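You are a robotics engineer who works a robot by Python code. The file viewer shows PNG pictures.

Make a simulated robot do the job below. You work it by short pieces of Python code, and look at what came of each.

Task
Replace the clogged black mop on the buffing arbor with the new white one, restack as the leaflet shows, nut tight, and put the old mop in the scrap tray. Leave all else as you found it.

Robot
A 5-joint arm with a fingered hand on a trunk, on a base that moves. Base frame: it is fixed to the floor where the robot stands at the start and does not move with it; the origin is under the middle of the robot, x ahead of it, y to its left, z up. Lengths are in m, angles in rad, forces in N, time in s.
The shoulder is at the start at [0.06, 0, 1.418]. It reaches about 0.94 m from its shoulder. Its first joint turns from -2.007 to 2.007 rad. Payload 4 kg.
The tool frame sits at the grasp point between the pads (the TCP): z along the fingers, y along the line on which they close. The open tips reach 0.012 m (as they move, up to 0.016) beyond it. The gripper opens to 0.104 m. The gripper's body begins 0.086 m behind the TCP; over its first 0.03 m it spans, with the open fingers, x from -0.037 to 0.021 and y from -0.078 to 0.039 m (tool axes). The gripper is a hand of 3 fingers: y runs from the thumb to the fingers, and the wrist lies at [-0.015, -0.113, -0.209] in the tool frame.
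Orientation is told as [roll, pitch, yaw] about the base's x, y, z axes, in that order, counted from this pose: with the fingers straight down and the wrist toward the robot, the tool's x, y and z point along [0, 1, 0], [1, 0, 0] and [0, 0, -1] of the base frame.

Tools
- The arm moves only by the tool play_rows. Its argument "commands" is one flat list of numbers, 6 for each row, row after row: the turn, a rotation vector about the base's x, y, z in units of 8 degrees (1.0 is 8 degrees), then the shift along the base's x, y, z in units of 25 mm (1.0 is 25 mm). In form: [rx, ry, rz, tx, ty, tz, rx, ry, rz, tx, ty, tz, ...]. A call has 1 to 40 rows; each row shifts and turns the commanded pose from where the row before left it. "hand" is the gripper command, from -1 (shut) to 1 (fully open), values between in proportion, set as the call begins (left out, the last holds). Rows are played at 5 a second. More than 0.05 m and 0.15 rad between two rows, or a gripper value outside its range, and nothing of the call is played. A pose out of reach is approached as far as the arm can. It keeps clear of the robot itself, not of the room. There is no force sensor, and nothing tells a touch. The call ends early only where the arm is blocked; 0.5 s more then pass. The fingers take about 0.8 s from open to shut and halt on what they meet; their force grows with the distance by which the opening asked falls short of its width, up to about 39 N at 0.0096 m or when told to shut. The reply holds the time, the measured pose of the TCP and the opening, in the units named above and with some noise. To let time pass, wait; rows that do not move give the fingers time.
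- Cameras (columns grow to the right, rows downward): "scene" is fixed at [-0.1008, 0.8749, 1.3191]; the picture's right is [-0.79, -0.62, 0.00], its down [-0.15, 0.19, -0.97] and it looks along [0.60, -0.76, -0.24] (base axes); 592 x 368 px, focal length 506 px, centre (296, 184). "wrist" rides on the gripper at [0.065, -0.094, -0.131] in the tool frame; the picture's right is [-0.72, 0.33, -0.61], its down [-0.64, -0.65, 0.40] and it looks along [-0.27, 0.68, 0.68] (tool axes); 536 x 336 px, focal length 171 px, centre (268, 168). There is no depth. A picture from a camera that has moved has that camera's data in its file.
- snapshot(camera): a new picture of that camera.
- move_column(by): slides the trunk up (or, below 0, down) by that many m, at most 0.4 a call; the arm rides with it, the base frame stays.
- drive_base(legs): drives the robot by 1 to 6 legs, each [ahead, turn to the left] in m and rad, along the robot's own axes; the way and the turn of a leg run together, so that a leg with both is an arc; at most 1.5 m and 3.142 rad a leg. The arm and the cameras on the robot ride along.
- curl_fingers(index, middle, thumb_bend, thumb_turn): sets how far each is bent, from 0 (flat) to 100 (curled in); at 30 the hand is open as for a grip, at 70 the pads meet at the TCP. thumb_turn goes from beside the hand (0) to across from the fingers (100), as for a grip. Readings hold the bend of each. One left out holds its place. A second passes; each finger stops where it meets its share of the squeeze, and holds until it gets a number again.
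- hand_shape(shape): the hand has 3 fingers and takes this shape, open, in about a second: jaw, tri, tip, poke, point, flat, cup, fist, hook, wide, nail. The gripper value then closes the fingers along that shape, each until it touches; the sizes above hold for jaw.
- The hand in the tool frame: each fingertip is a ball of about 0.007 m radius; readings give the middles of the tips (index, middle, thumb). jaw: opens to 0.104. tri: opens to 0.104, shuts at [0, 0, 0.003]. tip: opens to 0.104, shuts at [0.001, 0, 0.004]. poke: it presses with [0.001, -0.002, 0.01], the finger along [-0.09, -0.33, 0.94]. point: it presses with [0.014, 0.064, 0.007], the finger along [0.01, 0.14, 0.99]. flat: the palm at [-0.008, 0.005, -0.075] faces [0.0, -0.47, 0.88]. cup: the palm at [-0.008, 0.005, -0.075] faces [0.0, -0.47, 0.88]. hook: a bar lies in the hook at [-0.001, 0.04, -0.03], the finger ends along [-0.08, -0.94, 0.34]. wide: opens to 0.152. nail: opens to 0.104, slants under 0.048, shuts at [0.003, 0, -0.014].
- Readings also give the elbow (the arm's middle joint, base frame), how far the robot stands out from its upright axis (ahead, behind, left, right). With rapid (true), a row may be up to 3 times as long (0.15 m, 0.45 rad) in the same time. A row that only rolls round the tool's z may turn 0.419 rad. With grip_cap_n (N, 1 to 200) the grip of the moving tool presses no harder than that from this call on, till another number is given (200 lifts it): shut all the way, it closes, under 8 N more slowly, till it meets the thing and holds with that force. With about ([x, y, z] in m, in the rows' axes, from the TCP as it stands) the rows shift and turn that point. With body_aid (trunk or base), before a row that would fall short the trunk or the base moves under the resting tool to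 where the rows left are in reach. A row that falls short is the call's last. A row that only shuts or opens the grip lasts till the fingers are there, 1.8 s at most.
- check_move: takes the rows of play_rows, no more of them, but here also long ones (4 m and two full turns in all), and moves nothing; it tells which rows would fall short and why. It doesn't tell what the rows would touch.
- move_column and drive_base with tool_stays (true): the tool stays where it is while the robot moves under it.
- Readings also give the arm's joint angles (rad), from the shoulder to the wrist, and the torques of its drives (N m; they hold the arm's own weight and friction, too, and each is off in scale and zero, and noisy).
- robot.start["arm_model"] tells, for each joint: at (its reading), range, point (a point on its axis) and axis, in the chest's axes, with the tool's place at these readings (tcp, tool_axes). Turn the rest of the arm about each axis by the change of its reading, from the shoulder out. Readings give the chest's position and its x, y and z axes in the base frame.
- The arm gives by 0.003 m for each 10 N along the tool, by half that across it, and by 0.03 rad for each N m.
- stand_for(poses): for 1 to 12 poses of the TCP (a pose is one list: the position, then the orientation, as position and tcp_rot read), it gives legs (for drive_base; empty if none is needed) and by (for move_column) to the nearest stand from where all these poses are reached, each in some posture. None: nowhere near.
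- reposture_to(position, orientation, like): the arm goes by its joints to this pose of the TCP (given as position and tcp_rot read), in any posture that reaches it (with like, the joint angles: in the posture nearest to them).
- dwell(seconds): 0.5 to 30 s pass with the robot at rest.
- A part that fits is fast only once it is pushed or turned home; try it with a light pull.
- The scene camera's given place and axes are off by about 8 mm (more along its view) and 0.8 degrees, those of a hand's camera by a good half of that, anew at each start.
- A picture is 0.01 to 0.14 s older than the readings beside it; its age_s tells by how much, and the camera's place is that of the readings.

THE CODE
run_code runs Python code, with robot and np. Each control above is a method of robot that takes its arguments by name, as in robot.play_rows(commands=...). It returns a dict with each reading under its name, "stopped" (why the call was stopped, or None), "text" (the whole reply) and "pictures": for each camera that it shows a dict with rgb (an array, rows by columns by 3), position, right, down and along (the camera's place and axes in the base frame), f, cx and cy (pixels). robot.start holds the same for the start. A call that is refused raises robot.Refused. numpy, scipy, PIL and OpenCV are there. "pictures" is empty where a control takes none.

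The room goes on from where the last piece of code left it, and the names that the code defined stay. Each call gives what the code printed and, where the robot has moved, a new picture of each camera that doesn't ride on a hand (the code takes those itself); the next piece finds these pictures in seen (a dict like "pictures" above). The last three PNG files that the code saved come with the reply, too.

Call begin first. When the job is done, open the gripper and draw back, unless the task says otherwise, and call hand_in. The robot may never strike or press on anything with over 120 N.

Request:
begin()

```text
The code runs in /workdir/runs/start0.
time: 0.0
position: [0.2789, 0.1821, 0.9558]
tcp_rot: [0.054, -0.494, 0.589]
grip_width: 0.1037
shape: jaw
bend: [30.0, 30.0, 30.0, 97.0]
fingertips: [[0.0061, 0.0584, 0.0029], [-0.0116, 0.0588, 0.0037], [-0.0005, -0.0583, 0.002]]
joint angles: [-0.635, 1.684, 0.0, 2.328, 0.0, -2.011, 0.052]
joint torques: [1.26, -11.61, -0.82, 3.46, 0.09, -0.94, 0.04]
elbow: [0.3254, 0.199, 1.3436]
trunk travel left (down, up): [-0.931, 0.059]
robot x, y, heading: [0.001, -0.0005, 0.005]
stands out: [0.412, 0.286, 0.326, 0.326]
chest position: [-0.0007, 0.0007, 1.4182]
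chest axes: [[1.0, 0.0, 0.0], [0.0, 1.0, -0.0002], [0.0, 0.0002, 1.0]]
at 0 s; pictures: scene
```

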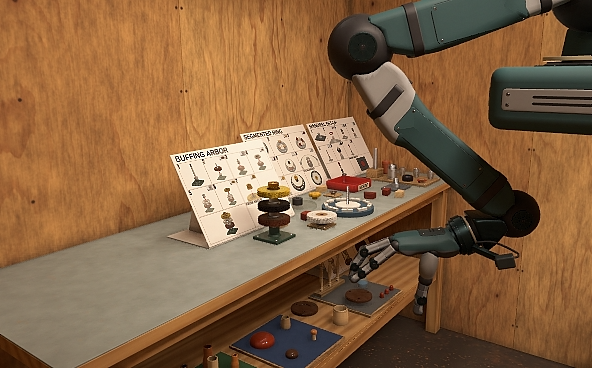

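```python
import json, os
from PIL import Image
print({k:v for k,v in robot.start.items() if k not in ('pictures','text')})
for k,p in robot.start['pictures'].items():
    print(k,{a:b for a,b in p.items() if a!='rgb'})
s=robot.snapshot(camera='scene'); w=robot.snapshot(camera='wrist')
print(s['text'])
ps=s['pictures']['scene']; pw=w['pictures']['wrist']
print({a:b for a,b in pw.items() if a!='rgb'})
def up(p,name,box=None,k=3):
    im=Image.fromarray(p['rgb'] if isinstance(p,dict) else p)
    if box: im=im.crop(box)
    im=im.resize((int(im.width*k),int(im.height*k)),Image.LANCZOS); im.save(name)
up(ps,'a.png',(150,100,450,280),5); up(pw,'b.png',None,2)
```

```text
{'stopped': None, 'time': 0.0, 'position': [0.2789, 0.1821, 0.9558], 'tcp_rot': [0.054, -0.494, 0.589], 'grip_width': 0.1037, 'shape': 'jaw', 'bend': [30.0, 30.0, 30.0, 97.0], 'fingertips': [[0.0061, 0.0584, 0.0029], [-0.0116, 0.0588, 0.0037], [-0.0005, -0.0583, 0.002]], 'joint angles': [-0.635, 1.684, 0.0, 2.328, 0.0, -2.011, 0.052], 'joint torques': [1.26, -11.61, -0.82, 3.46, 0.09, -0.94, 0.04], 'elbow': [0.3254, 0.199, 1.3436], 'trunk travel left (down, up)': [-0.931, 0.059], 'robot x, y, heading': [0.001, -0.0005, 0.005], 'stands out': [0.412, 0.286, 0.326, 0.326], 'chest position': [-0.0007, 0.0007, 1.4182], 'chest axes': [[1.0, 0.0, 0.0], [0.0, 1.0, -0.0002], [0.0, 0.0002, 1.0]], 'arm_model': {'at': [-0.63547, 1.68477, 0.0, 2.32809, 0.0, -2.0101, 0.05201], 'range': [[-1.95477, 1.95477], [-0.31416, 2.70526], [0.0, 0.0], [0.03491, 2.56563], [0.0, 0.0], [-2.00713, 2.00713], [-3.00197, 3.00197]], 'point': [[0.06, -0.0002, -0.0999], [0.06, -0.0002, 0.0001], [0.1414, 0.0598, -0.0115], [0.3279, 0.1974, -0.0756], [0.2774, 0.1602, -0.1773], [0.1289, 0.0507, -0.3325], [0.18, 0.0884, -0.3619]], 'axis': [[0.0, 0.0002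, -1.0], [-0.5936, 0.8048, 0.0001], [0.0, 0.0, 0.0], [-0.5936, 0.8048, 0.0001], [0.0, 0.0, 0.0], [-0.5936, 0.8048, 0.0001], [0.7308, 0.5391, -0.4187]], 'slides': [False, False, False, False, False, False, False], 'tcp': [0.2793, 0.1826, -0.4624], 'tool_axes': [[-0.5752, 0.8166, 0.0474], [0.7333, 0.4891, 0.4723], [0.3625, 0.3064, -0.8802]]}}
scene {'position': array([-0.1008,  0.8749,  1.3191]), 'right': array([-0.7878, -0.616 ,  0.    ]), 'down': array([-0.1478,  0.189 , -0.9708]), 'along': array([ 0.598 , -0.7647, -0.24  ]), 'f': 505.5, 'cx': 296.0, 'cy': 184.0, 'age_s': 0.076}
wrist {'position': array([0.1257, 0.1493, 1.0301]), 'right': array([ 0.4301, -0.6163,  0.6597]), 'down': array([ 0.036 , -0.7183, -0.6947]), 'along': array([ 0.902 ,  0.3226, -0.2868]), 'f': 170.6, 'cx': 268.0, 'cy': 168.0, 'age_s': 0.033}
taken
{'position': array([0.1257, 0.1493, 1.0301]), 'right': array([ 0.4301, -0.6163,  0.6597]), 'down': array([ 0.036 , -0.7183, -0.6947]), 'along': array([ 0.902 ,  0.3226, -0.2868]), 'f': 170.6, 'cx': 268.0, 'cy': 168.0, 'age_s': 0.033}
at 0 s; pictures: a.png, b.png
```

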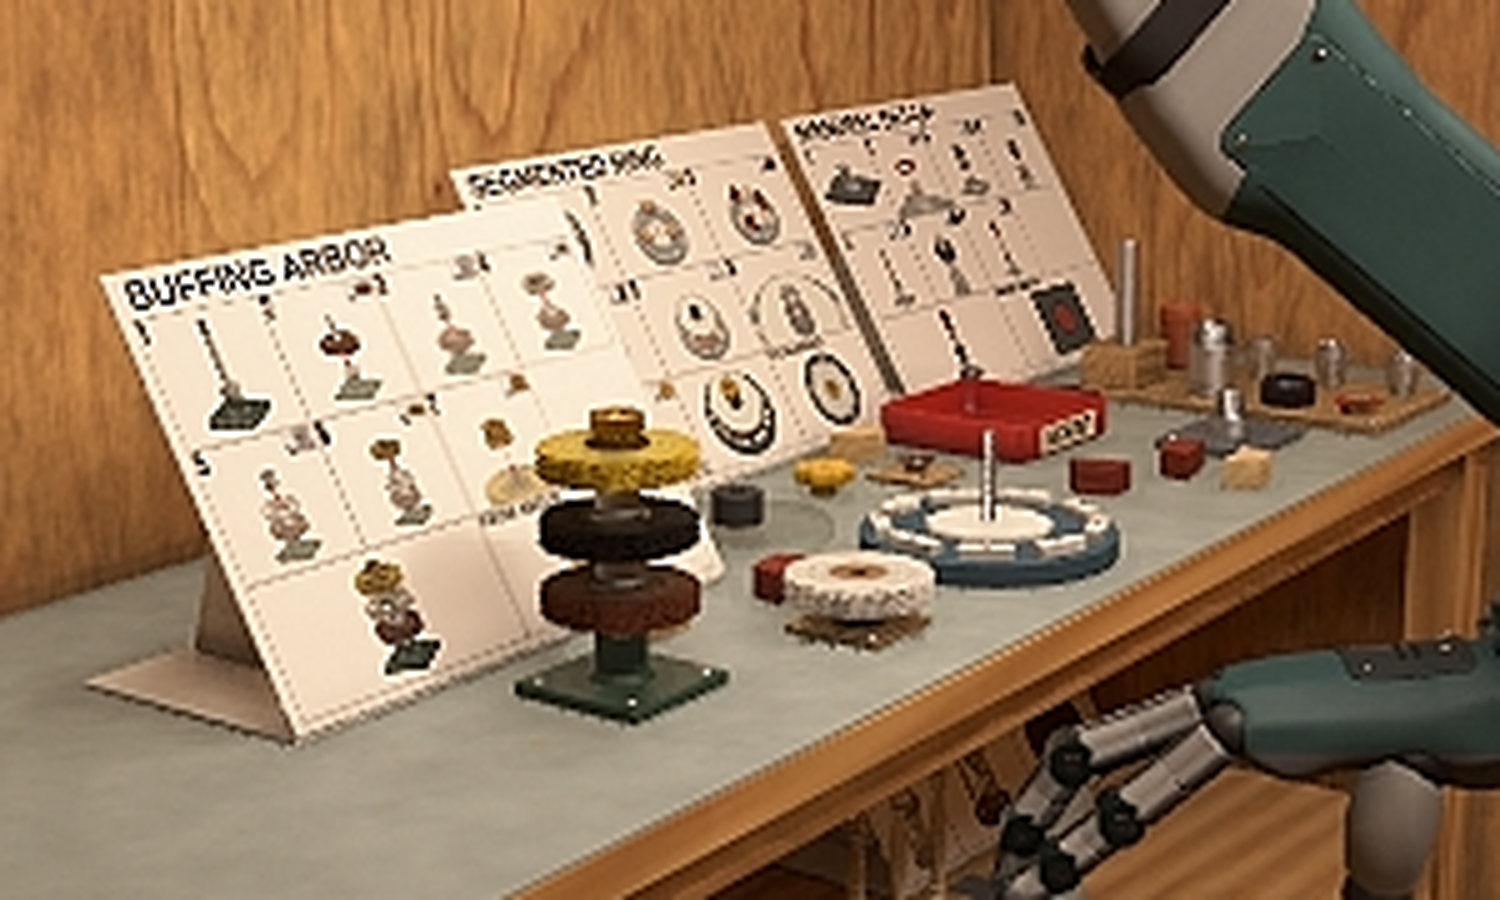

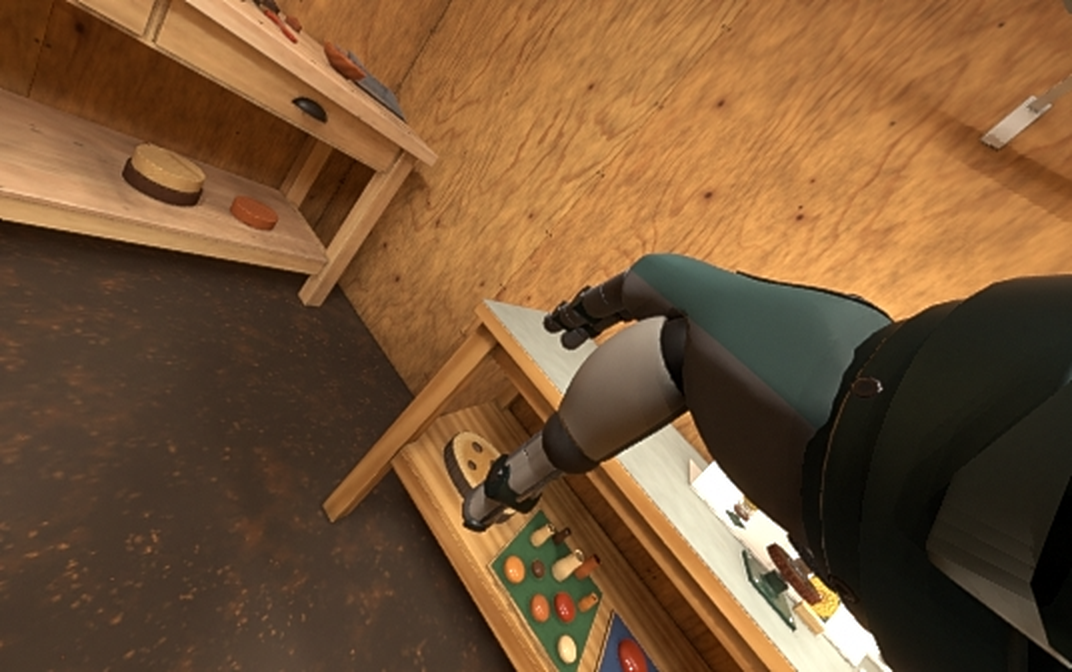

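```python
from scipy.spatial.transform import Rotation as Rot
np.set_printoptions(precision=4,suppress=True,linewidth=150)
def ray(p,u,v):
    d=p['along']+p['right']*(u-p['cx'])/p['f']+p['down']*(v-p['cy'])/p['f']
    return np.array(p['position']),d/np.linalg.norm(d)
def tri(*obs):
    A=np.zeros((3,3));b=np.zeros(3);rs=[]
    for p,u,v in obs:
        o,d=ray(p,u,v);M=np.eye(3)-np.outer(d,d);A+=M;b+=M@o;rs.append((o,M))
    X=np.linalg.solve(A,b)
    return X,[float(np.linalg.norm(M@(X-o))) for o,M in rs]
def onz(p,u,v,z):
    o,d=ray(p,u,v);return o+d*(z-o[2])/d[2]
def proj(p,X):
    r=np.array(X)-p['position'];z=r@p['along']
    return np.array([p['cx']+p['f']*(r@p['right'])/z,p['cy']+p['f']*(r@p['down'])/z])
up(pw,'b.png',(330,210,460,336),8)
up(ps,'a.png',(160,140,340,260),8)
print(tri((ps,274,220),(pw,395,286)))
print(robot.start['text'])
```

```text
(array([ 0.8187, -0.1994,  0.8693]), [0.007937760801578162, 0.00793776080157827])
time: 0.0
position: [0.2789, 0.1821, 0.9558]
tcp_rot: [0.054, -0.494, 0.589]
grip_width: 0.1037
shape: jaw
bend: [30.0, 30.0, 30.0, 97.0]
fingertips: [[0.0061, 0.0584, 0.0029], [-0.0116, 0.0588, 0.0037], [-0.0005, -0.0583, 0.002]]
joint angles: [-0.635, 1.684, 0.0, 2.328, 0.0, -2.011, 0.052]
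joint torques: [1.26, -11.61, -0.82, 3.46, 0.09, -0.94, 0.04]
elbow: [0.3254, 0.199, 1.3436]
trunk travel left (down, up): [-0.931, 0.059]
robot x, y, heading: [0.001, -0.0005, 0.005]
stands out: [0.412, 0.286, 0.326, 0.326]
chest position: [-0.0007, 0.0007, 1.4182]
chest axes: [[1.0, 0.0, 0.0], [0.0, 1.0, -0.0002], [0.0, 0.0002, 1.0]]
at 0 s; pictures: b.png, a.png
```

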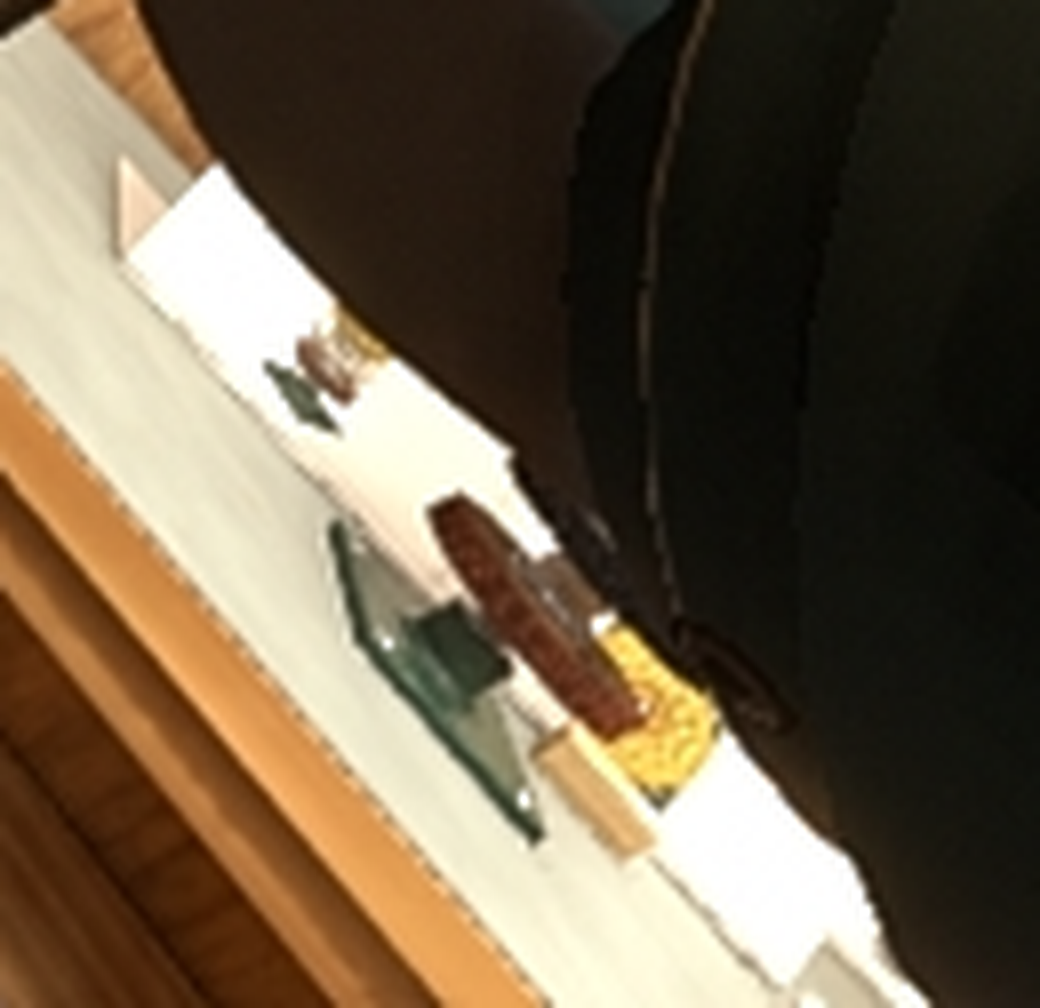

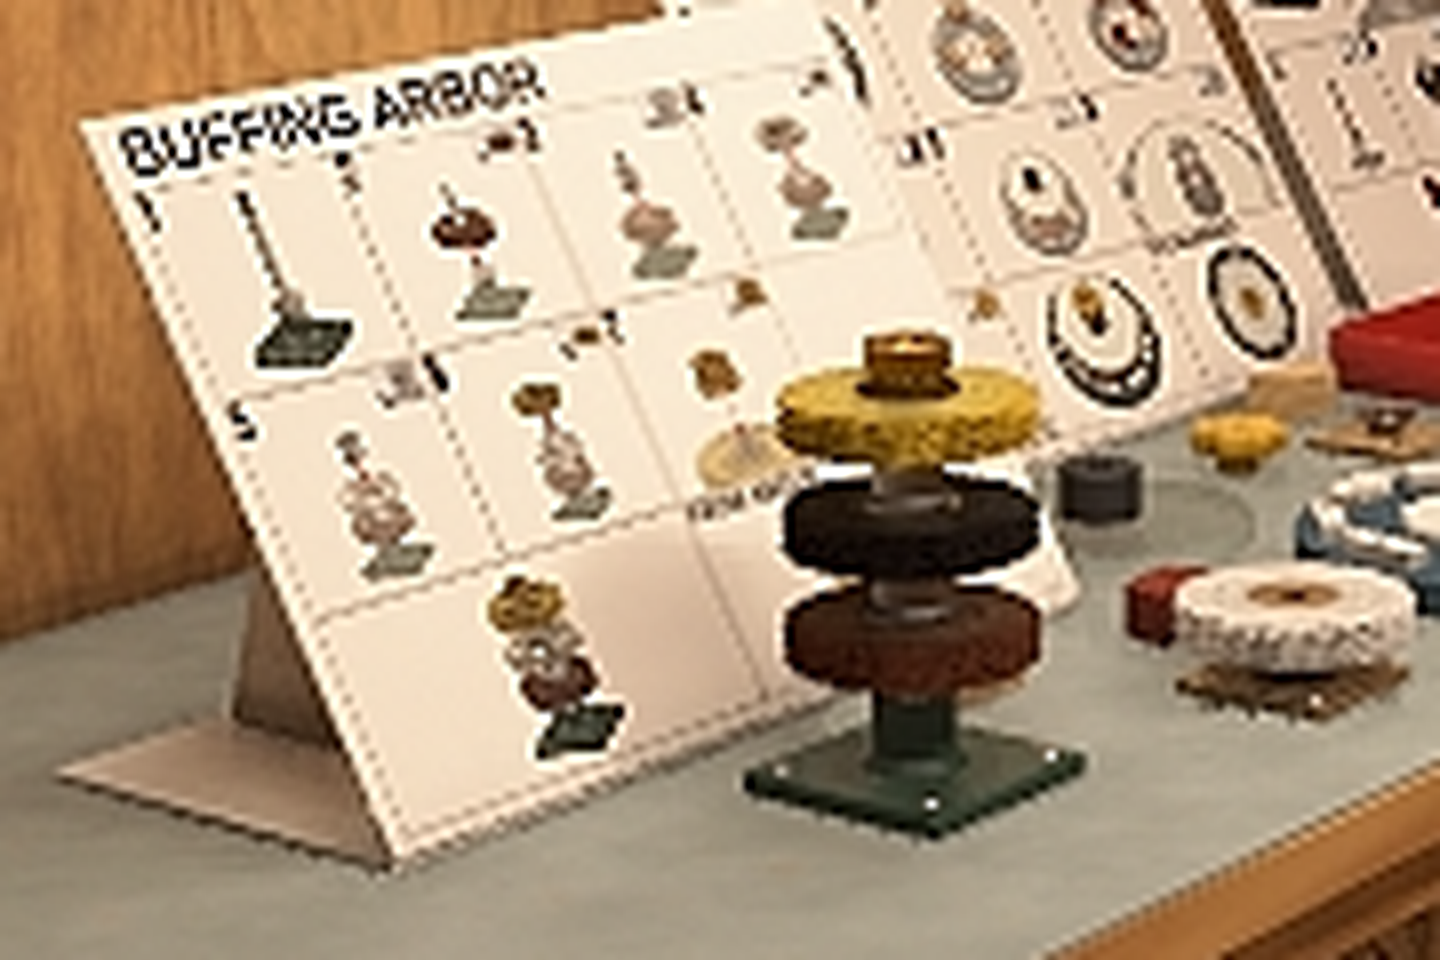

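```python
X,e=tri((ps,274.4,237.5),(pw,384.4,295));print(X,e)
X,e=tri((ps,160+390/8,140+868/8),(pw,330+128/8,210+262/8));print('leaflet corner',X,e)
X,e=tri((ps,160+55/8,140+775/8),(pw,330+122/8,210+155/8));print('leaflet foot corner',X,e)
for z in (0.80,0.82):
  print(z)
  for n,(u,v) in dict(edge1=(250,280),edge2=(440,186),edge3=(100,350),arbor=(274.4,238),white=(322,226),tray=(349,189),ring=(348,211),leafL=(208.7,248.5),leafR=(294,216),back=(0,268)).items():
    print(n,onz(ps,u,v,z))
  print('wrist edge',onz(pw,242,150,z),onz(pw,330,255,z),onz(pw,398,335,z))
```

```text
[ 0.825  -0.2084  0.816 ] [0.012413812107238588, 0.01241381210723873]
leaflet corner [ 0.9324 -0.0445  0.8072] [0.0138302682696832, 0.01383026826968323]
leaflet foot corner [ 1.1095 -0.0363  0.8056] [0.014239590059277298, 0.014239590059277078]
0.8
edge1 [0.6841 0.052  0.8   ]
edge2 [ 0.6933 -1.125   0.8   ]
edge3 [0.6934 0.4441 0.8   ]
arbor [ 0.8294 -0.2098  0.8   ]
white [ 0.7818 -0.3889  0.8   ]
tray [ 0.968  -0.8459  0.8   ]
ring [ 0.8046 -0.58    0.8   ]
leafL [ 0.9195 -0.0299  0.8   ]
leafR [ 0.9182 -0.4171  0.8   ]
back [1.2376 0.393  0.8   ]
wrist edge [0.7358 0.51   0.8   ] [ 0.743  -0.0042  0.8   ] [ 0.7528 -0.2722  0.8   ]
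0.82
edge1 [0.6538 0.0837 0.82  ]
edge2 [ 0.6627 -1.0479  0.82  ]
edge3 [0.6628 0.4607 0.82  ]
arbor [ 0.7935 -0.168   0.82  ]
white [ 0.7478 -0.3402  0.82  ]
tray [ 0.9269 -0.7796  0.82  ]
ring [ 0.7698 -0.5239  0.82  ]
leafL [0.8802 0.005  0.82  ]
leafR [ 0.8789 -0.3673  0.82  ]
back [1.1861 0.4115 0.82  ]
wrist edge [0.6828 0.4787 0.82  ] [0.6894 0.0092 0.82  ] [ 0.6983 -0.2355  0.82  ]
at 0 s; pictures: none, as the robot has not moved
```

```python
from scipy.optimize import least_squares
AM=robot.start['arm_model']
Q0=np.array(AM['at']);PT=np.array(AM['point']);AX=np.array(AM['axis']);RNG=np.array(AM['range'])
R0=np.array([[0,1,0],[1,0,0],[0,0,-1]],float).T   # columns tool x,y,z
def rpy2R(r): return Rot.from_euler('xyz',r).as_matrix()@R0
def R2rpy(R): return Rot.from_matrix(R@R0.T).as_euler('xyz')
TA=np.array(AM['tool_axes']).T;U,_,Vt=np.linalg.svd(TA);TA=U@Vt
print(rpy2R(robot.start['tcp_rot']).T, TA.T)
JI=[0,1,3,5,6]
def fk_chest(q7,allp=False):
    R=np.eye(3);t=np.zeros(3);pts=[]
    for i in JI:
        a=AX[i]/np.linalg.norm(AX[i]);Ri=Rot.from_rotvec(a*(q7[i]-Q0[i])).as_matrix()
        pts.append(R@PT[i]+t)
        t=t+R@(PT[i]-Ri@PT[i]);R=R@Ri
    if allp: return R@np.array(AM['tcp'])+t,R@TA,pts
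    return R@np.array(AM['tcp'])+t,R@TA
ROLL=TA.T@AX[6];ROLL/=np.linalg.norm(ROLL)
WR=TA.T@(PT[5]-np.array(AM['tcp']))
print('roll axis in tool',ROLL,'wrist',WR, TA.T@(PT[6]-np.array(AM['tcp'])))
print(fk_chest(np.zeros(7),True))
r=robot.dwell(seconds=0.5);print(r['text'])
```

```text
[[-0.576   0.8161  0.0475]
 [ 0.7321  0.4891  0.4742]
 [ 0.3637  0.3079 -0.8792]] [[-0.5752  0.8166  0.0474]
 [ 0.7333  0.4891  0.4723]
 [ 0.3625  0.3064 -0.8802]]
roll axis in tool [0.     0.6018 0.7986] wrist [-0.015  -0.1135 -0.2093] [-0.015  -0.0714 -0.1533]
(array([0.0954, 0.0148, 0.9294]), array([[-0.0001, -0.7985,  0.602 ],
       [ 1.    , -0.0002, -0.    ],
       [ 0.0002,  0.602 ,  0.7985]]), [array([ 0.06  , -0.0002, -0.0999]), array([ 0.06  , -0.0002,  0.0001]), array([ 0.0974, -0.0003,  0.3394]), array([ 0.0601, -0.0003,  0.694 ]), array([ 0.0602, -0.0003,  0.764 ])])
time: 0.5
position: [0.279, 0.1822, 0.9558]
tcp_rot: [0.054, -0.494, 0.589]
grip_width: 0.1037
shape: jaw
bend: [30.0, 30.0, 30.0, 97.0]
fingertips: [[0.0061, 0.0584, 0.0029], [-0.0116, 0.0588, 0.0037], [-0.0005, -0.0583, 0.002]]
joint angles: [-0.635, 1.684, 0.0, 2.328, 0.0, -2.011, 0.052]
joint torques: [1.31, -11.28, -0.7, 3.21, 0.06, -0.97, 0.05]
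elbow: [0.3254, 0.199, 1.3436]
trunk travel left (down, up): [-0.931, 0.059]
robot x, y, heading: [0.001, -0.0005, 0.005]
stands out: [0.412, 0.286, 0.326, 0.326]
chest position: [-0.0007, 0.0007, 1.4182]
chest axes: [[1.0, 0.0, 0.0], [0.0, 1.0, -0.0002], [0.0, 0.0002, 1.0]]
at 1 s; pictures: scene
```

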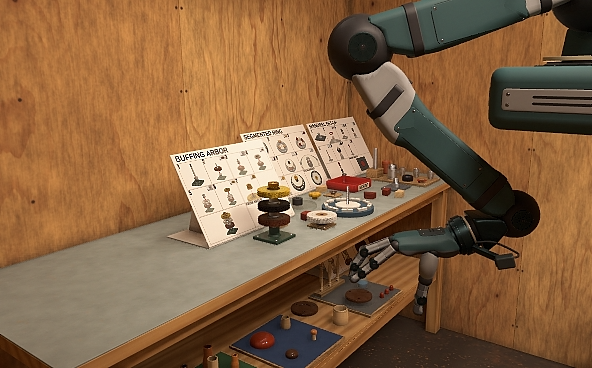

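```python
D=np.pi/180
A0=np.arctan2(ROLL[1],ROLL[2])
S={'r':r}
def Rz(a): return Rot.from_rotvec([0,0,a]).as_matrix()
def Ry(a): return Rot.from_rotvec([0,a,0]).as_matrix()
def Rx(a): return Rot.from_rotvec([a,0,0]).as_matrix()
def chest(r=None):
    r=r or S['r'];C=np.array(r['chest axes']).T
    return np.array(r['chest position']),np.arctan2(C[1,0]-C[0,1],C[0,0]+C[1,1])
def shoulder():
    c,h=chest();return c+Rz(h)@np.array([0.06,-0.0002,0])
def Rloc(pitch,roll): return Ry(-(pitch-A0))@R0@Rot.from_rotvec(ROLL*roll).as_matrix()
def pose(P,pitch,roll,off=np.zeros(3),sh=None):
    # P: place of the tool point off ; returns TCP, R
    sh=shoulder() if sh is None else sh
    RL=Rloc(pitch,roll);w=RL@(WR-off);d=np.array(P)-sh
    psi=np.arctan2(d[1],d[0])+np.arcsin(w[1]/np.hypot(d[0],d[1]))
    R=Rz(psi)@RL
    return np.array(P)-R@off,R
def unpose(P,R):
    w=P+R@WR-shoulder();psi=np.arctan2(w[1],w[0]);RL=Rz(-psi)@R;a=RL@ROLL
    pitch=np.arctan2(a[0],-a[2]);M=(Ry(-(pitch-A0))@R0).T@RL
    return pitch,Rot.from_matrix(M).as_rotvec()@ROLL
def ik(P,R,sh=None):
    sh=shoulder() if sh is None else sh;h=chest()[1]
    w=P+R@WR-sh;psi=np.arctan2(w[1],w[0]);rr=np.hypot(w[0],w[1]);L=np.hypot(rr,w[2])
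    L1=np.hypot(0.0374,0.3393);L2=np.hypot(0.0373,0.3546);o1=np.arctan2(0.0374,0.3393);o2=np.arctan2(0.0373,0.3546)
    if L>L1+L2: return None
    e=np.arccos((L*L-L1*L1-L2*L2)/(2*L1*L2));b=np.arctan2(L2*np.sin(e),L1+L2*np.cos(e))
    q2=np.arctan2(rr,w[2])-b-o1;q4=e+o1+o2
    RL=Rz(-psi)@R;a=RL@ROLL;pitch=np.arctan2(a[0],-a[2]);M=(Ry(-(pitch-A0))@R0).T@RL
    return np.array([-(psi-h),q2,0,q4,0,np.pi-pitch-q2-q4,Rot.from_matrix(M).as_rotvec()@ROLL])
def cur(r=None):
    r=r or S['r'];return np.array(r['position']),rpy2R(r['tcp_rot'])
print(ik(*cur()),r['joint angles'],unpose(*cur()))
S['cmd']=cur()
def brief(r):
    print('t',r['time'],'P',r['position'],'rpy',r['tcp_rot'],'w',r['grip_width'],'bend',r['bend'],'q',r['joint angles'],'tq',r['joint torques'],'chest',r['chest position'],'STOP' if r['stopped'] else '',r['stopped'] or '')
def rows_for(poses,start=None):
    P,R=start or S['cmd'];rows=[]
    for P2,R2 in poses:
        rows.append(list(Rot.from_matrix(R2@R.T).as_rotvec()/(8*D))+list((P2-P)/0.025));P,R=P2,R2
    return rows
def play(poses,verbose=True,**kw):
    for i in range(0,len(poses),40):
        ch=poses[i:i+40];rows=rows_for(ch)
        r=robot.play_rows(commands=[float(x) for row in rows for x in row],**kw);S['r']=r
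        if r['stopped']:
            S['cmd']=cur();print(r['text']);return r
        S['cmd']=ch[-1]
    if verbose:
        brief(r);P,R=cur();print('  err mm',(P-S['cmd'][0])*1000,'deg',Rot.from_matrix(R@S['cmd'][1].T).as_rotvec()/D)
    return r
def path(P,pitch=None,roll=None,off=np.zeros(3),step=0.025,astep=0.1,start=None):
    Pc,Rc=start or S['cmd'];p0,r0=unpose(Pc,Rc);P0=Pc+Rc@off
    pitch=p0 if pitch is None else pitch;roll=r0 if roll is None else roll;P=np.array(P,float)
    n=int(max(1,np.ceil(max(np.linalg.norm(P-P0)/step,np.hypot(pitch-p0,roll-r0)/astep))))
    while True:
        out=[pose(P0+(P-P0)*t,p0+(pitch-p0)*t,r0+(roll-r0)*t,off) for t in np.arange(1,n+1)/n]
        rw=np.array(rows_for(out,(Pc,Rc)))
        if np.linalg.norm(rw[:,:3],axis=1).max()*8*D<0.14 and np.linalg.norm(rw[:,3:],axis=1).max()*.025<0.045: break
        n+=1
        if n>400: raise Exception('no path')
    for o in out:
        q=ik(*o)
        if q is None or any(q[i]<RNG[i,0] or q[i]>RNG[i,1] for i in JI): raise Exception(f'out of range {o[0]} {q}')
    return out
def go(P,pitch=None,roll=None,off=np.zeros(3),step=0.025,astep=0.1,**kw):
    return play(path(P,pitch,roll,off,step,astep),**kw)
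def snap(c='wrist'): return robot.snapshot(camera=c)['pictures'][c]
def sync(r):
    S['r']=r;S['cmd']=cur();brief(r);return r
pp=path([0.45,0.05,1.0],A0,0);print(ik(*pp[-1]))
r=play(pp)
r=go([0.52,-0.05,1.12],A0,0)
```

```text
[-0.6209  1.6867  0.      2.3274  0.     -2.0134  0.0458] [-0.635, 1.684, 0.0, 2.328, 0.0, -2.011, 0.052] (np.float64(1.1408689103149556), np.float64(0.04582728840174989))
[-0.0878  1.0174  0.      2.3082  0.     -0.8299  0.    ]
t 2.7 P [0.45, 0.0491, 0.9994] rpy [0.004, 0.003, 0.087] w 0.1037 bend [30.0, 30.0, 30.0, 97.0] q [-0.091, 1.019, 0.0, 2.309, 0.0, -0.829, 0.003] tq [1.4, -14.96, -0.69, -0.69, 0.07, -0.59, -0.02] chest [-0.0006, 0.0002, 1.4182]  
  err mm [ 0.  -0.9 -0.6] deg [ 0.2133  0.1912 -0.0468]
t 4.6 P [0.5207, -0.0492, 1.1214] rpy [0.001, 0.001, -0.142] w 0.1037 bend [30.0, 30.0, 30.0, 97.0] q [0.14, 0.642, 0.0, 2.269, 0.0, -0.414, 0.002] tq [1.13, -13.79, -0.98, -3.63, 0.04, -0.58, -0.03] chest [-0.0007, 0.0004, 1.4182]  
  err mm [0.7 0.8 1.4] deg [ 0.0648  0.0487 -0.0796]
at 5 s; pictures: scene
```

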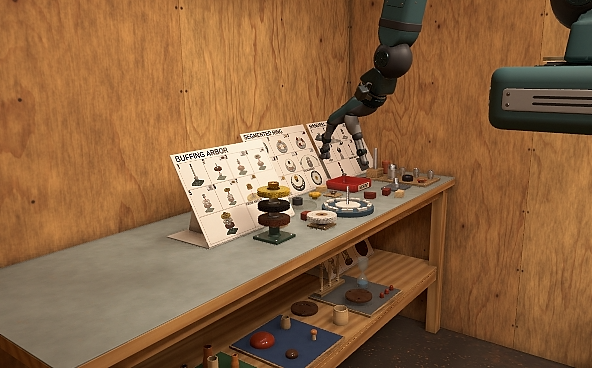

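```python
print(S['r']['stands out'])
w1=snap();up(w1,'a.png',None,3)
print({a:b for a,b in w1.items() if a!='rgb'})
```

```text
[0.596, 0.286, 0.326, 0.326]
{'position': array([0.4376, 0.0281, 1.2527]), 'right': array([ 0.2225, -0.7579,  0.6133]), 'down': array([-0.7366, -0.5427, -0.4035]), 'along': array([ 0.6386, -0.362 , -0.6791]), 'f': 170.6, 'cx': 268.0, 'cy': 168.0, 'age_s': 0.048}
at 5 s; pictures: a.png
```

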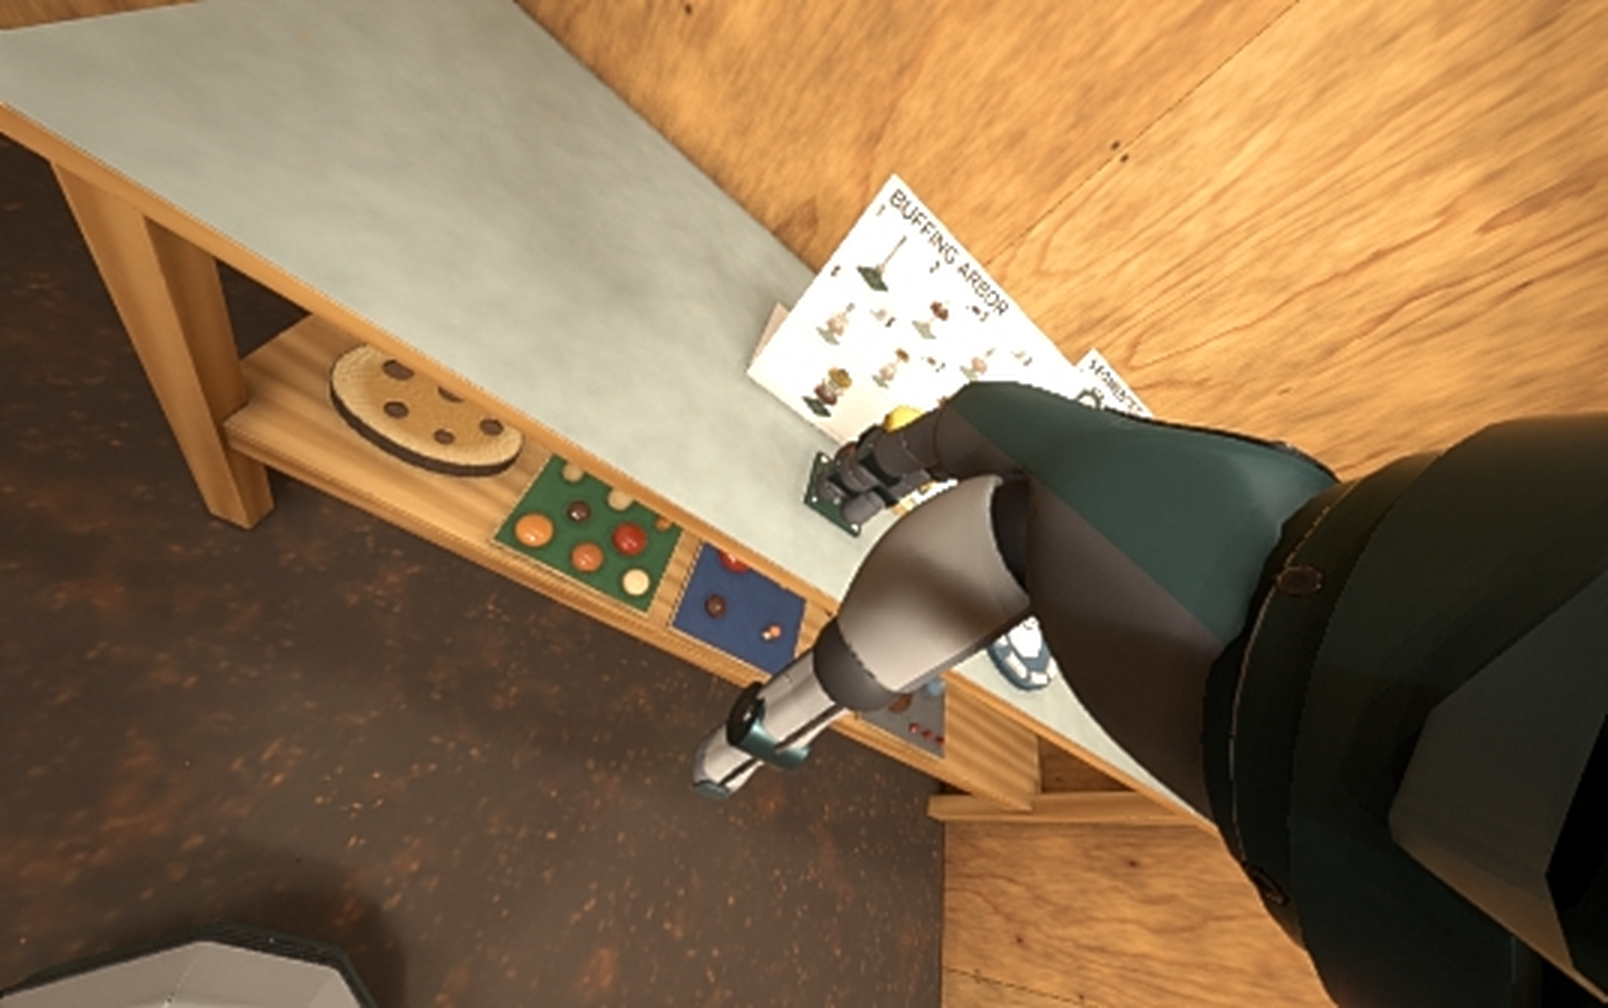

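```python
print(tri((w1,894/3,174/3),(ps,170,155)))
print(tri((w1,749/3,374/3),(ps,208.7,248.5),(pw,346,242.75)))
print(tri((w1,749/3,374/3),(pw,346,242.75)))
print(tri((w1,1093/3,349/3),(ps,150+450/5,100+168/5)))
for z in (0.81,):
    print(onz(w1,0,100/3,z),onz(w1,540/3,420/3,z),onz(w1,1215/3,828/3,z))
print('base front',onz(w1,200/3,922/3,0.25),onz(w1,200/3,922/3,0.1))
r=sync(robot.drive_base(legs=[[0.2,0]]));print(r['text'])
```

```text
(array([ 1.1082, -0.0578,  1.0566]), [0.014665359130021965, 0.01466535913002189])
(array([ 0.9779, -0.0668,  0.7989]), [0.016518163102743944, 0.0257579955930407, 0.01115621421560932])
(array([ 1.0013, -0.0691,  0.802 ]), [0.00311810229579051, 0.003118102295790668])
(array([ 1.2209, -0.4711,  1.0672]), [0.018079284071268294, 0.018079284071268163])
[0.7287 0.4484 0.81  ] [0.7448 0.0843 0.81  ] [ 0.7891 -1.2881  0.81  ]
base front [0.307  0.0797 0.25  ] [0.2875 0.0874 0.1   ]
t 6.3 P [0.7213, -0.0509, 1.1215] rpy [0.0, 0.001, -0.144] w 0.1037 bend [30.0, 30.0, 30.0, 97.0] q [0.141, 0.644, 0.0, 2.271, 0.0, -0.415, 0.0] tq [1.16, -13.89, -0.43, -3.7, 0.02, -0.71, 0.0] chest [0.1999, -0.0006, 1.417]  
time: 6.3
position: [0.7213, -0.0509, 1.1215]
tcp_rot: [0.0, 0.001, -0.144]
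grip_width: 0.1037
shape: jaw
bend: [30.0, 30.0, 30.0, 97.0]
fingertips: [[0.0061, 0.0584, 0.0029], [-0.0116, 0.0588, 0.0037], [-0.0005, -0.0583, 0.002]]
joint angles: [0.141, 0.644, 0.0, 2.271, 0.0, -0.415, 0.0]
joint torques: [1.16, -13.89, -0.43, -3.7, 0.02, -0.71, 0.0]
elbow: [0.4947, -0.0341, 1.6671]
trunk travel left (down, up): [-0.931, 0.059]
robot x, y, heading: [0.2035, -0.001, -0.004]
stands out: [0.594, 0.286, 0.326, 0.326]
chest position: [0.1999, -0.0006, 1.417]
chest axes: [[1.0, -0.002, 0.0015], [0.002, 1.0, -0.0001], [-0.0015, 0.0001, 1.0]]
at 6 s; pictures: scene
```

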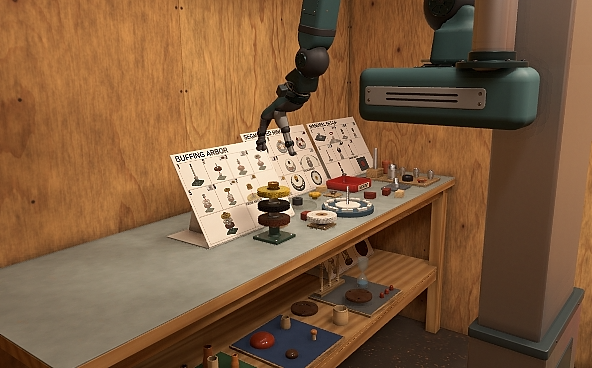

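```python
import cv2
def virt(p,X,half=0.1,n=900,upv=(0,0,1),asp=1.0):
    o=np.array(p['position']);a=np.array(X)-o;dist=np.linalg.norm(a);a/=dist
    rt=np.cross(a,upv);rt/=np.linalg.norm(rt);dn=np.cross(a,rt);f=n/2*dist/half;W=int(n*asp)
    K=np.array([[p['f'],0,p['cx']-0.5],[0,p['f'],p['cy']-0.5],[0,0,1]]);Kv=np.array([[f,0,W/2-0.5],[0,f,n/2-0.5],[0,0,1]])
    H=K@np.array([p['right'],p['down'],p['along']])@np.array([rt,dn,a]).T@np.linalg.inv(Kv)
    im=cv2.warpPerspective(p['rgb'],H,(W,n),flags=cv2.INTER_CUBIC|cv2.WARP_INVERSE_MAP)
    return dict(rgb=im,position=o,right=rt,down=dn,along=a,f=f,cx=W/2,cy=n/2,src=p)
def save(p,name): Image.fromarray(p['rgb'] if isinstance(p,dict) else p).save(name)
W={}
def shot(name):
    W[name]=snap();W[name]['r']=S['r'];return W[name]
W['w0']=pw;W['w1']=w1
shot('w2')
go([0.72,-0.30,1.10],A0,0);shot('w3')
up(W['w2'],'a.png',None,3);up(W['w3'],'b.png',None,3)
```

```text
t 8.9 P [0.7224, -0.3003, 1.0991] rpy [0.002, 0.008, -0.604] w 0.1037 bend [30.0, 30.0, 30.0, 97.0] q [0.602, 0.812, 0.0, 1.953, 0.0, -0.262, 0.0] tq [1.12, -16.97, -0.7, -4.02, 0.04, -0.71, -0.02] chest [0.2013, -0.0002, 1.4176]  
  err mm [ 2.4 -0.3 -0.9] deg [ 0.3546  0.3122 -0.0108]
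at 9 s; pictures: scene, a.png, b.png
```

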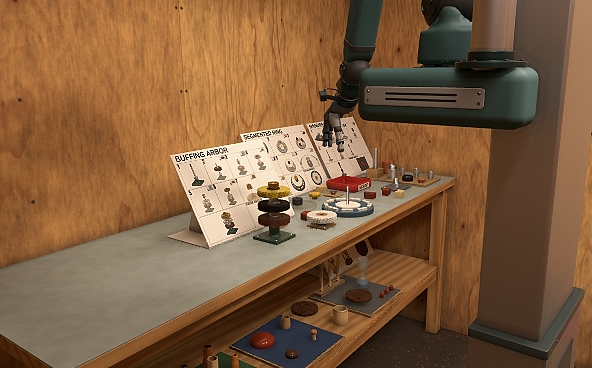

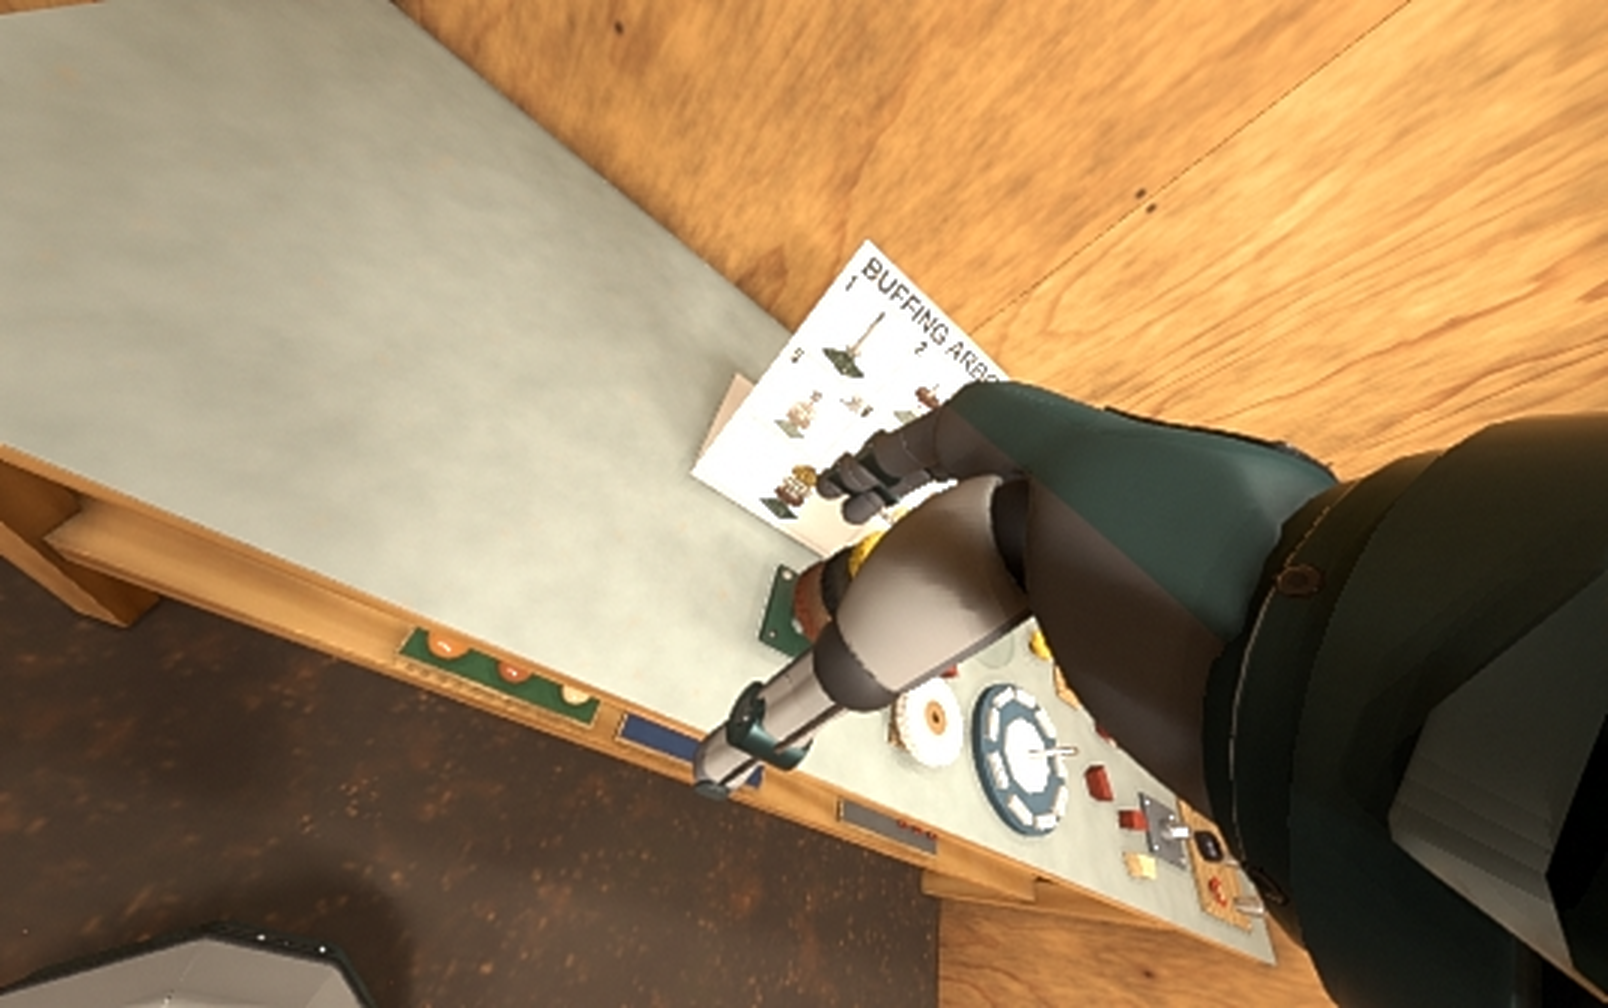

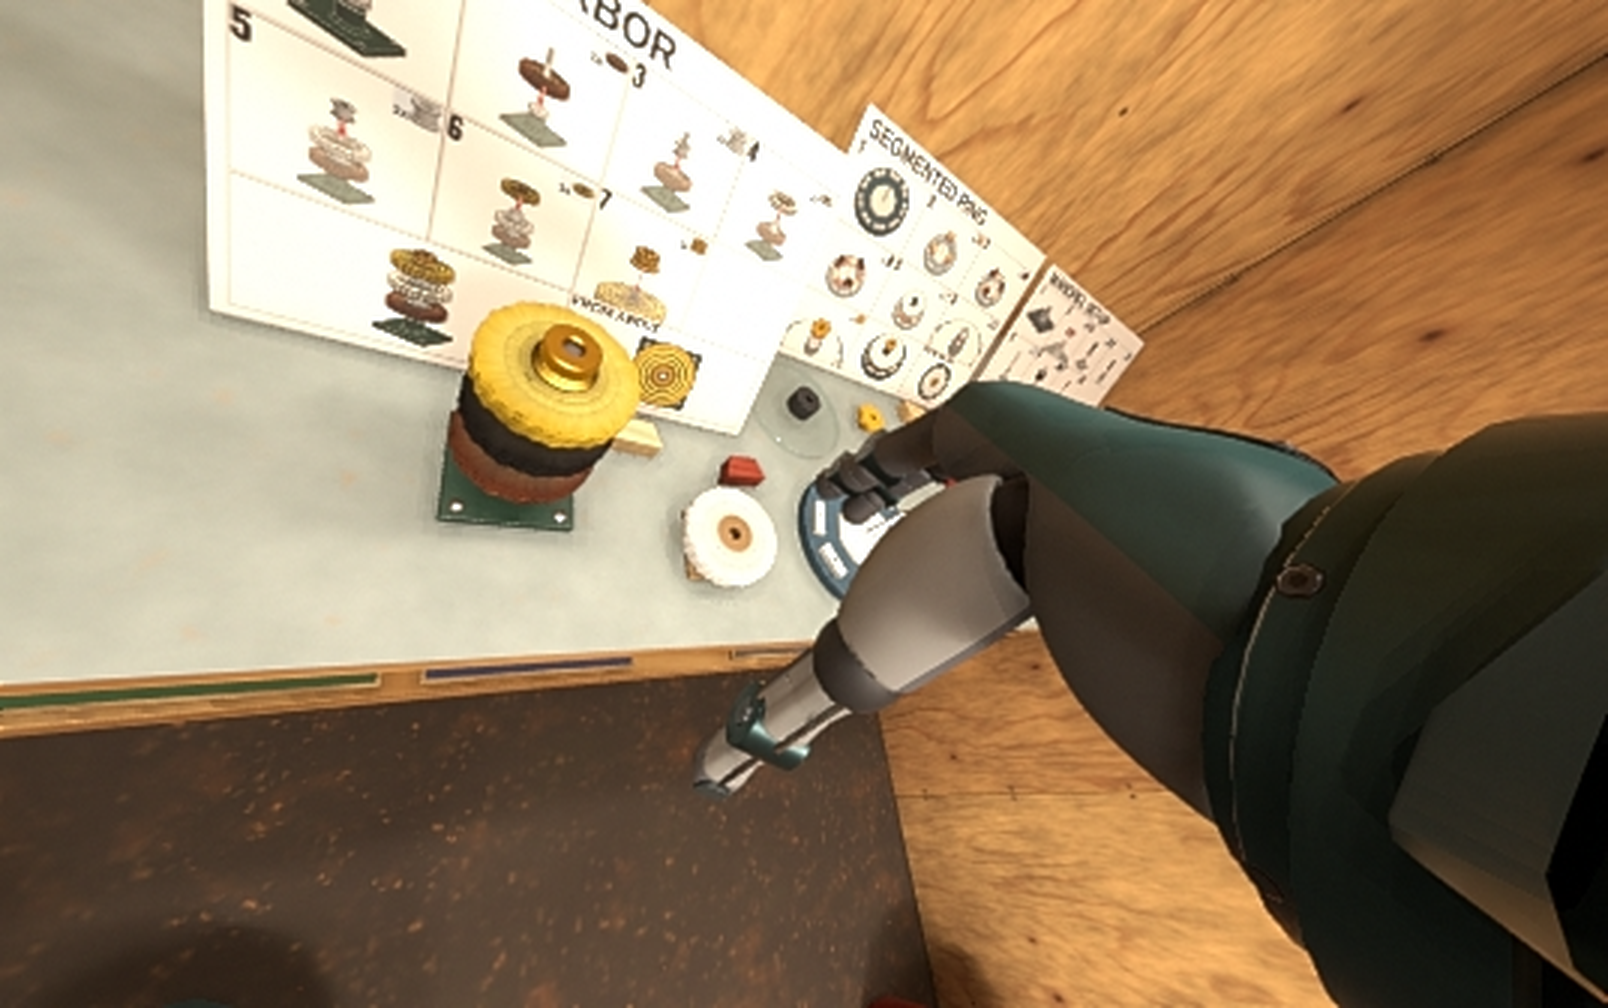

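```python
w2,w3=W['w2'],W['w3']
print('leafBL',tri((w1,749/3,374/3),(w2,691/3,472/3),(w3,210/3,312/3)))
print('leafTL',tri((w1,894/3,174/3),(w2,866/3,239/3)))
print('white hole',tri((w2,936/3,716/3),(w3,735/3,533/3)))
print('base FL screw',tri((w2,773/3,634/3),(w3,456/3,507/3)))
print('nut top',tri((w3,574/3,346/3),(ps,273.4,182.7)))
v=virt(w3,[1.04,-0.25,0.92],0.2,1000,asp=1.4);save(v,'a.png')
v=virt(w3,[0.87,-0.24,0.92],0.08,1000);save(v,'b.png')
```

```text
leafBL (array([ 0.9982, -0.0703,  0.8024]), [0.0016845705513872933, 0.0028385849344129636, 0.0026542890084079954])
leafTL (array([ 1.1437, -0.0605,  1.0619]), [0.0005190843158516366, 0.0005190843158517777])
white hole (array([ 0.8707, -0.4477,  0.8386]), [0.001757489880170532, 0.0017574898801704702])
base FL screw (array([ 0.8748, -0.2237,  0.8069]), [0.0012670507149701847, 0.0012670507149702603])
nut top (array([ 0.9027, -0.2682,  0.9587]), [0.019682582298446993, 0.01968258229844691])
at 9 s; pictures: a.png, b.png
```

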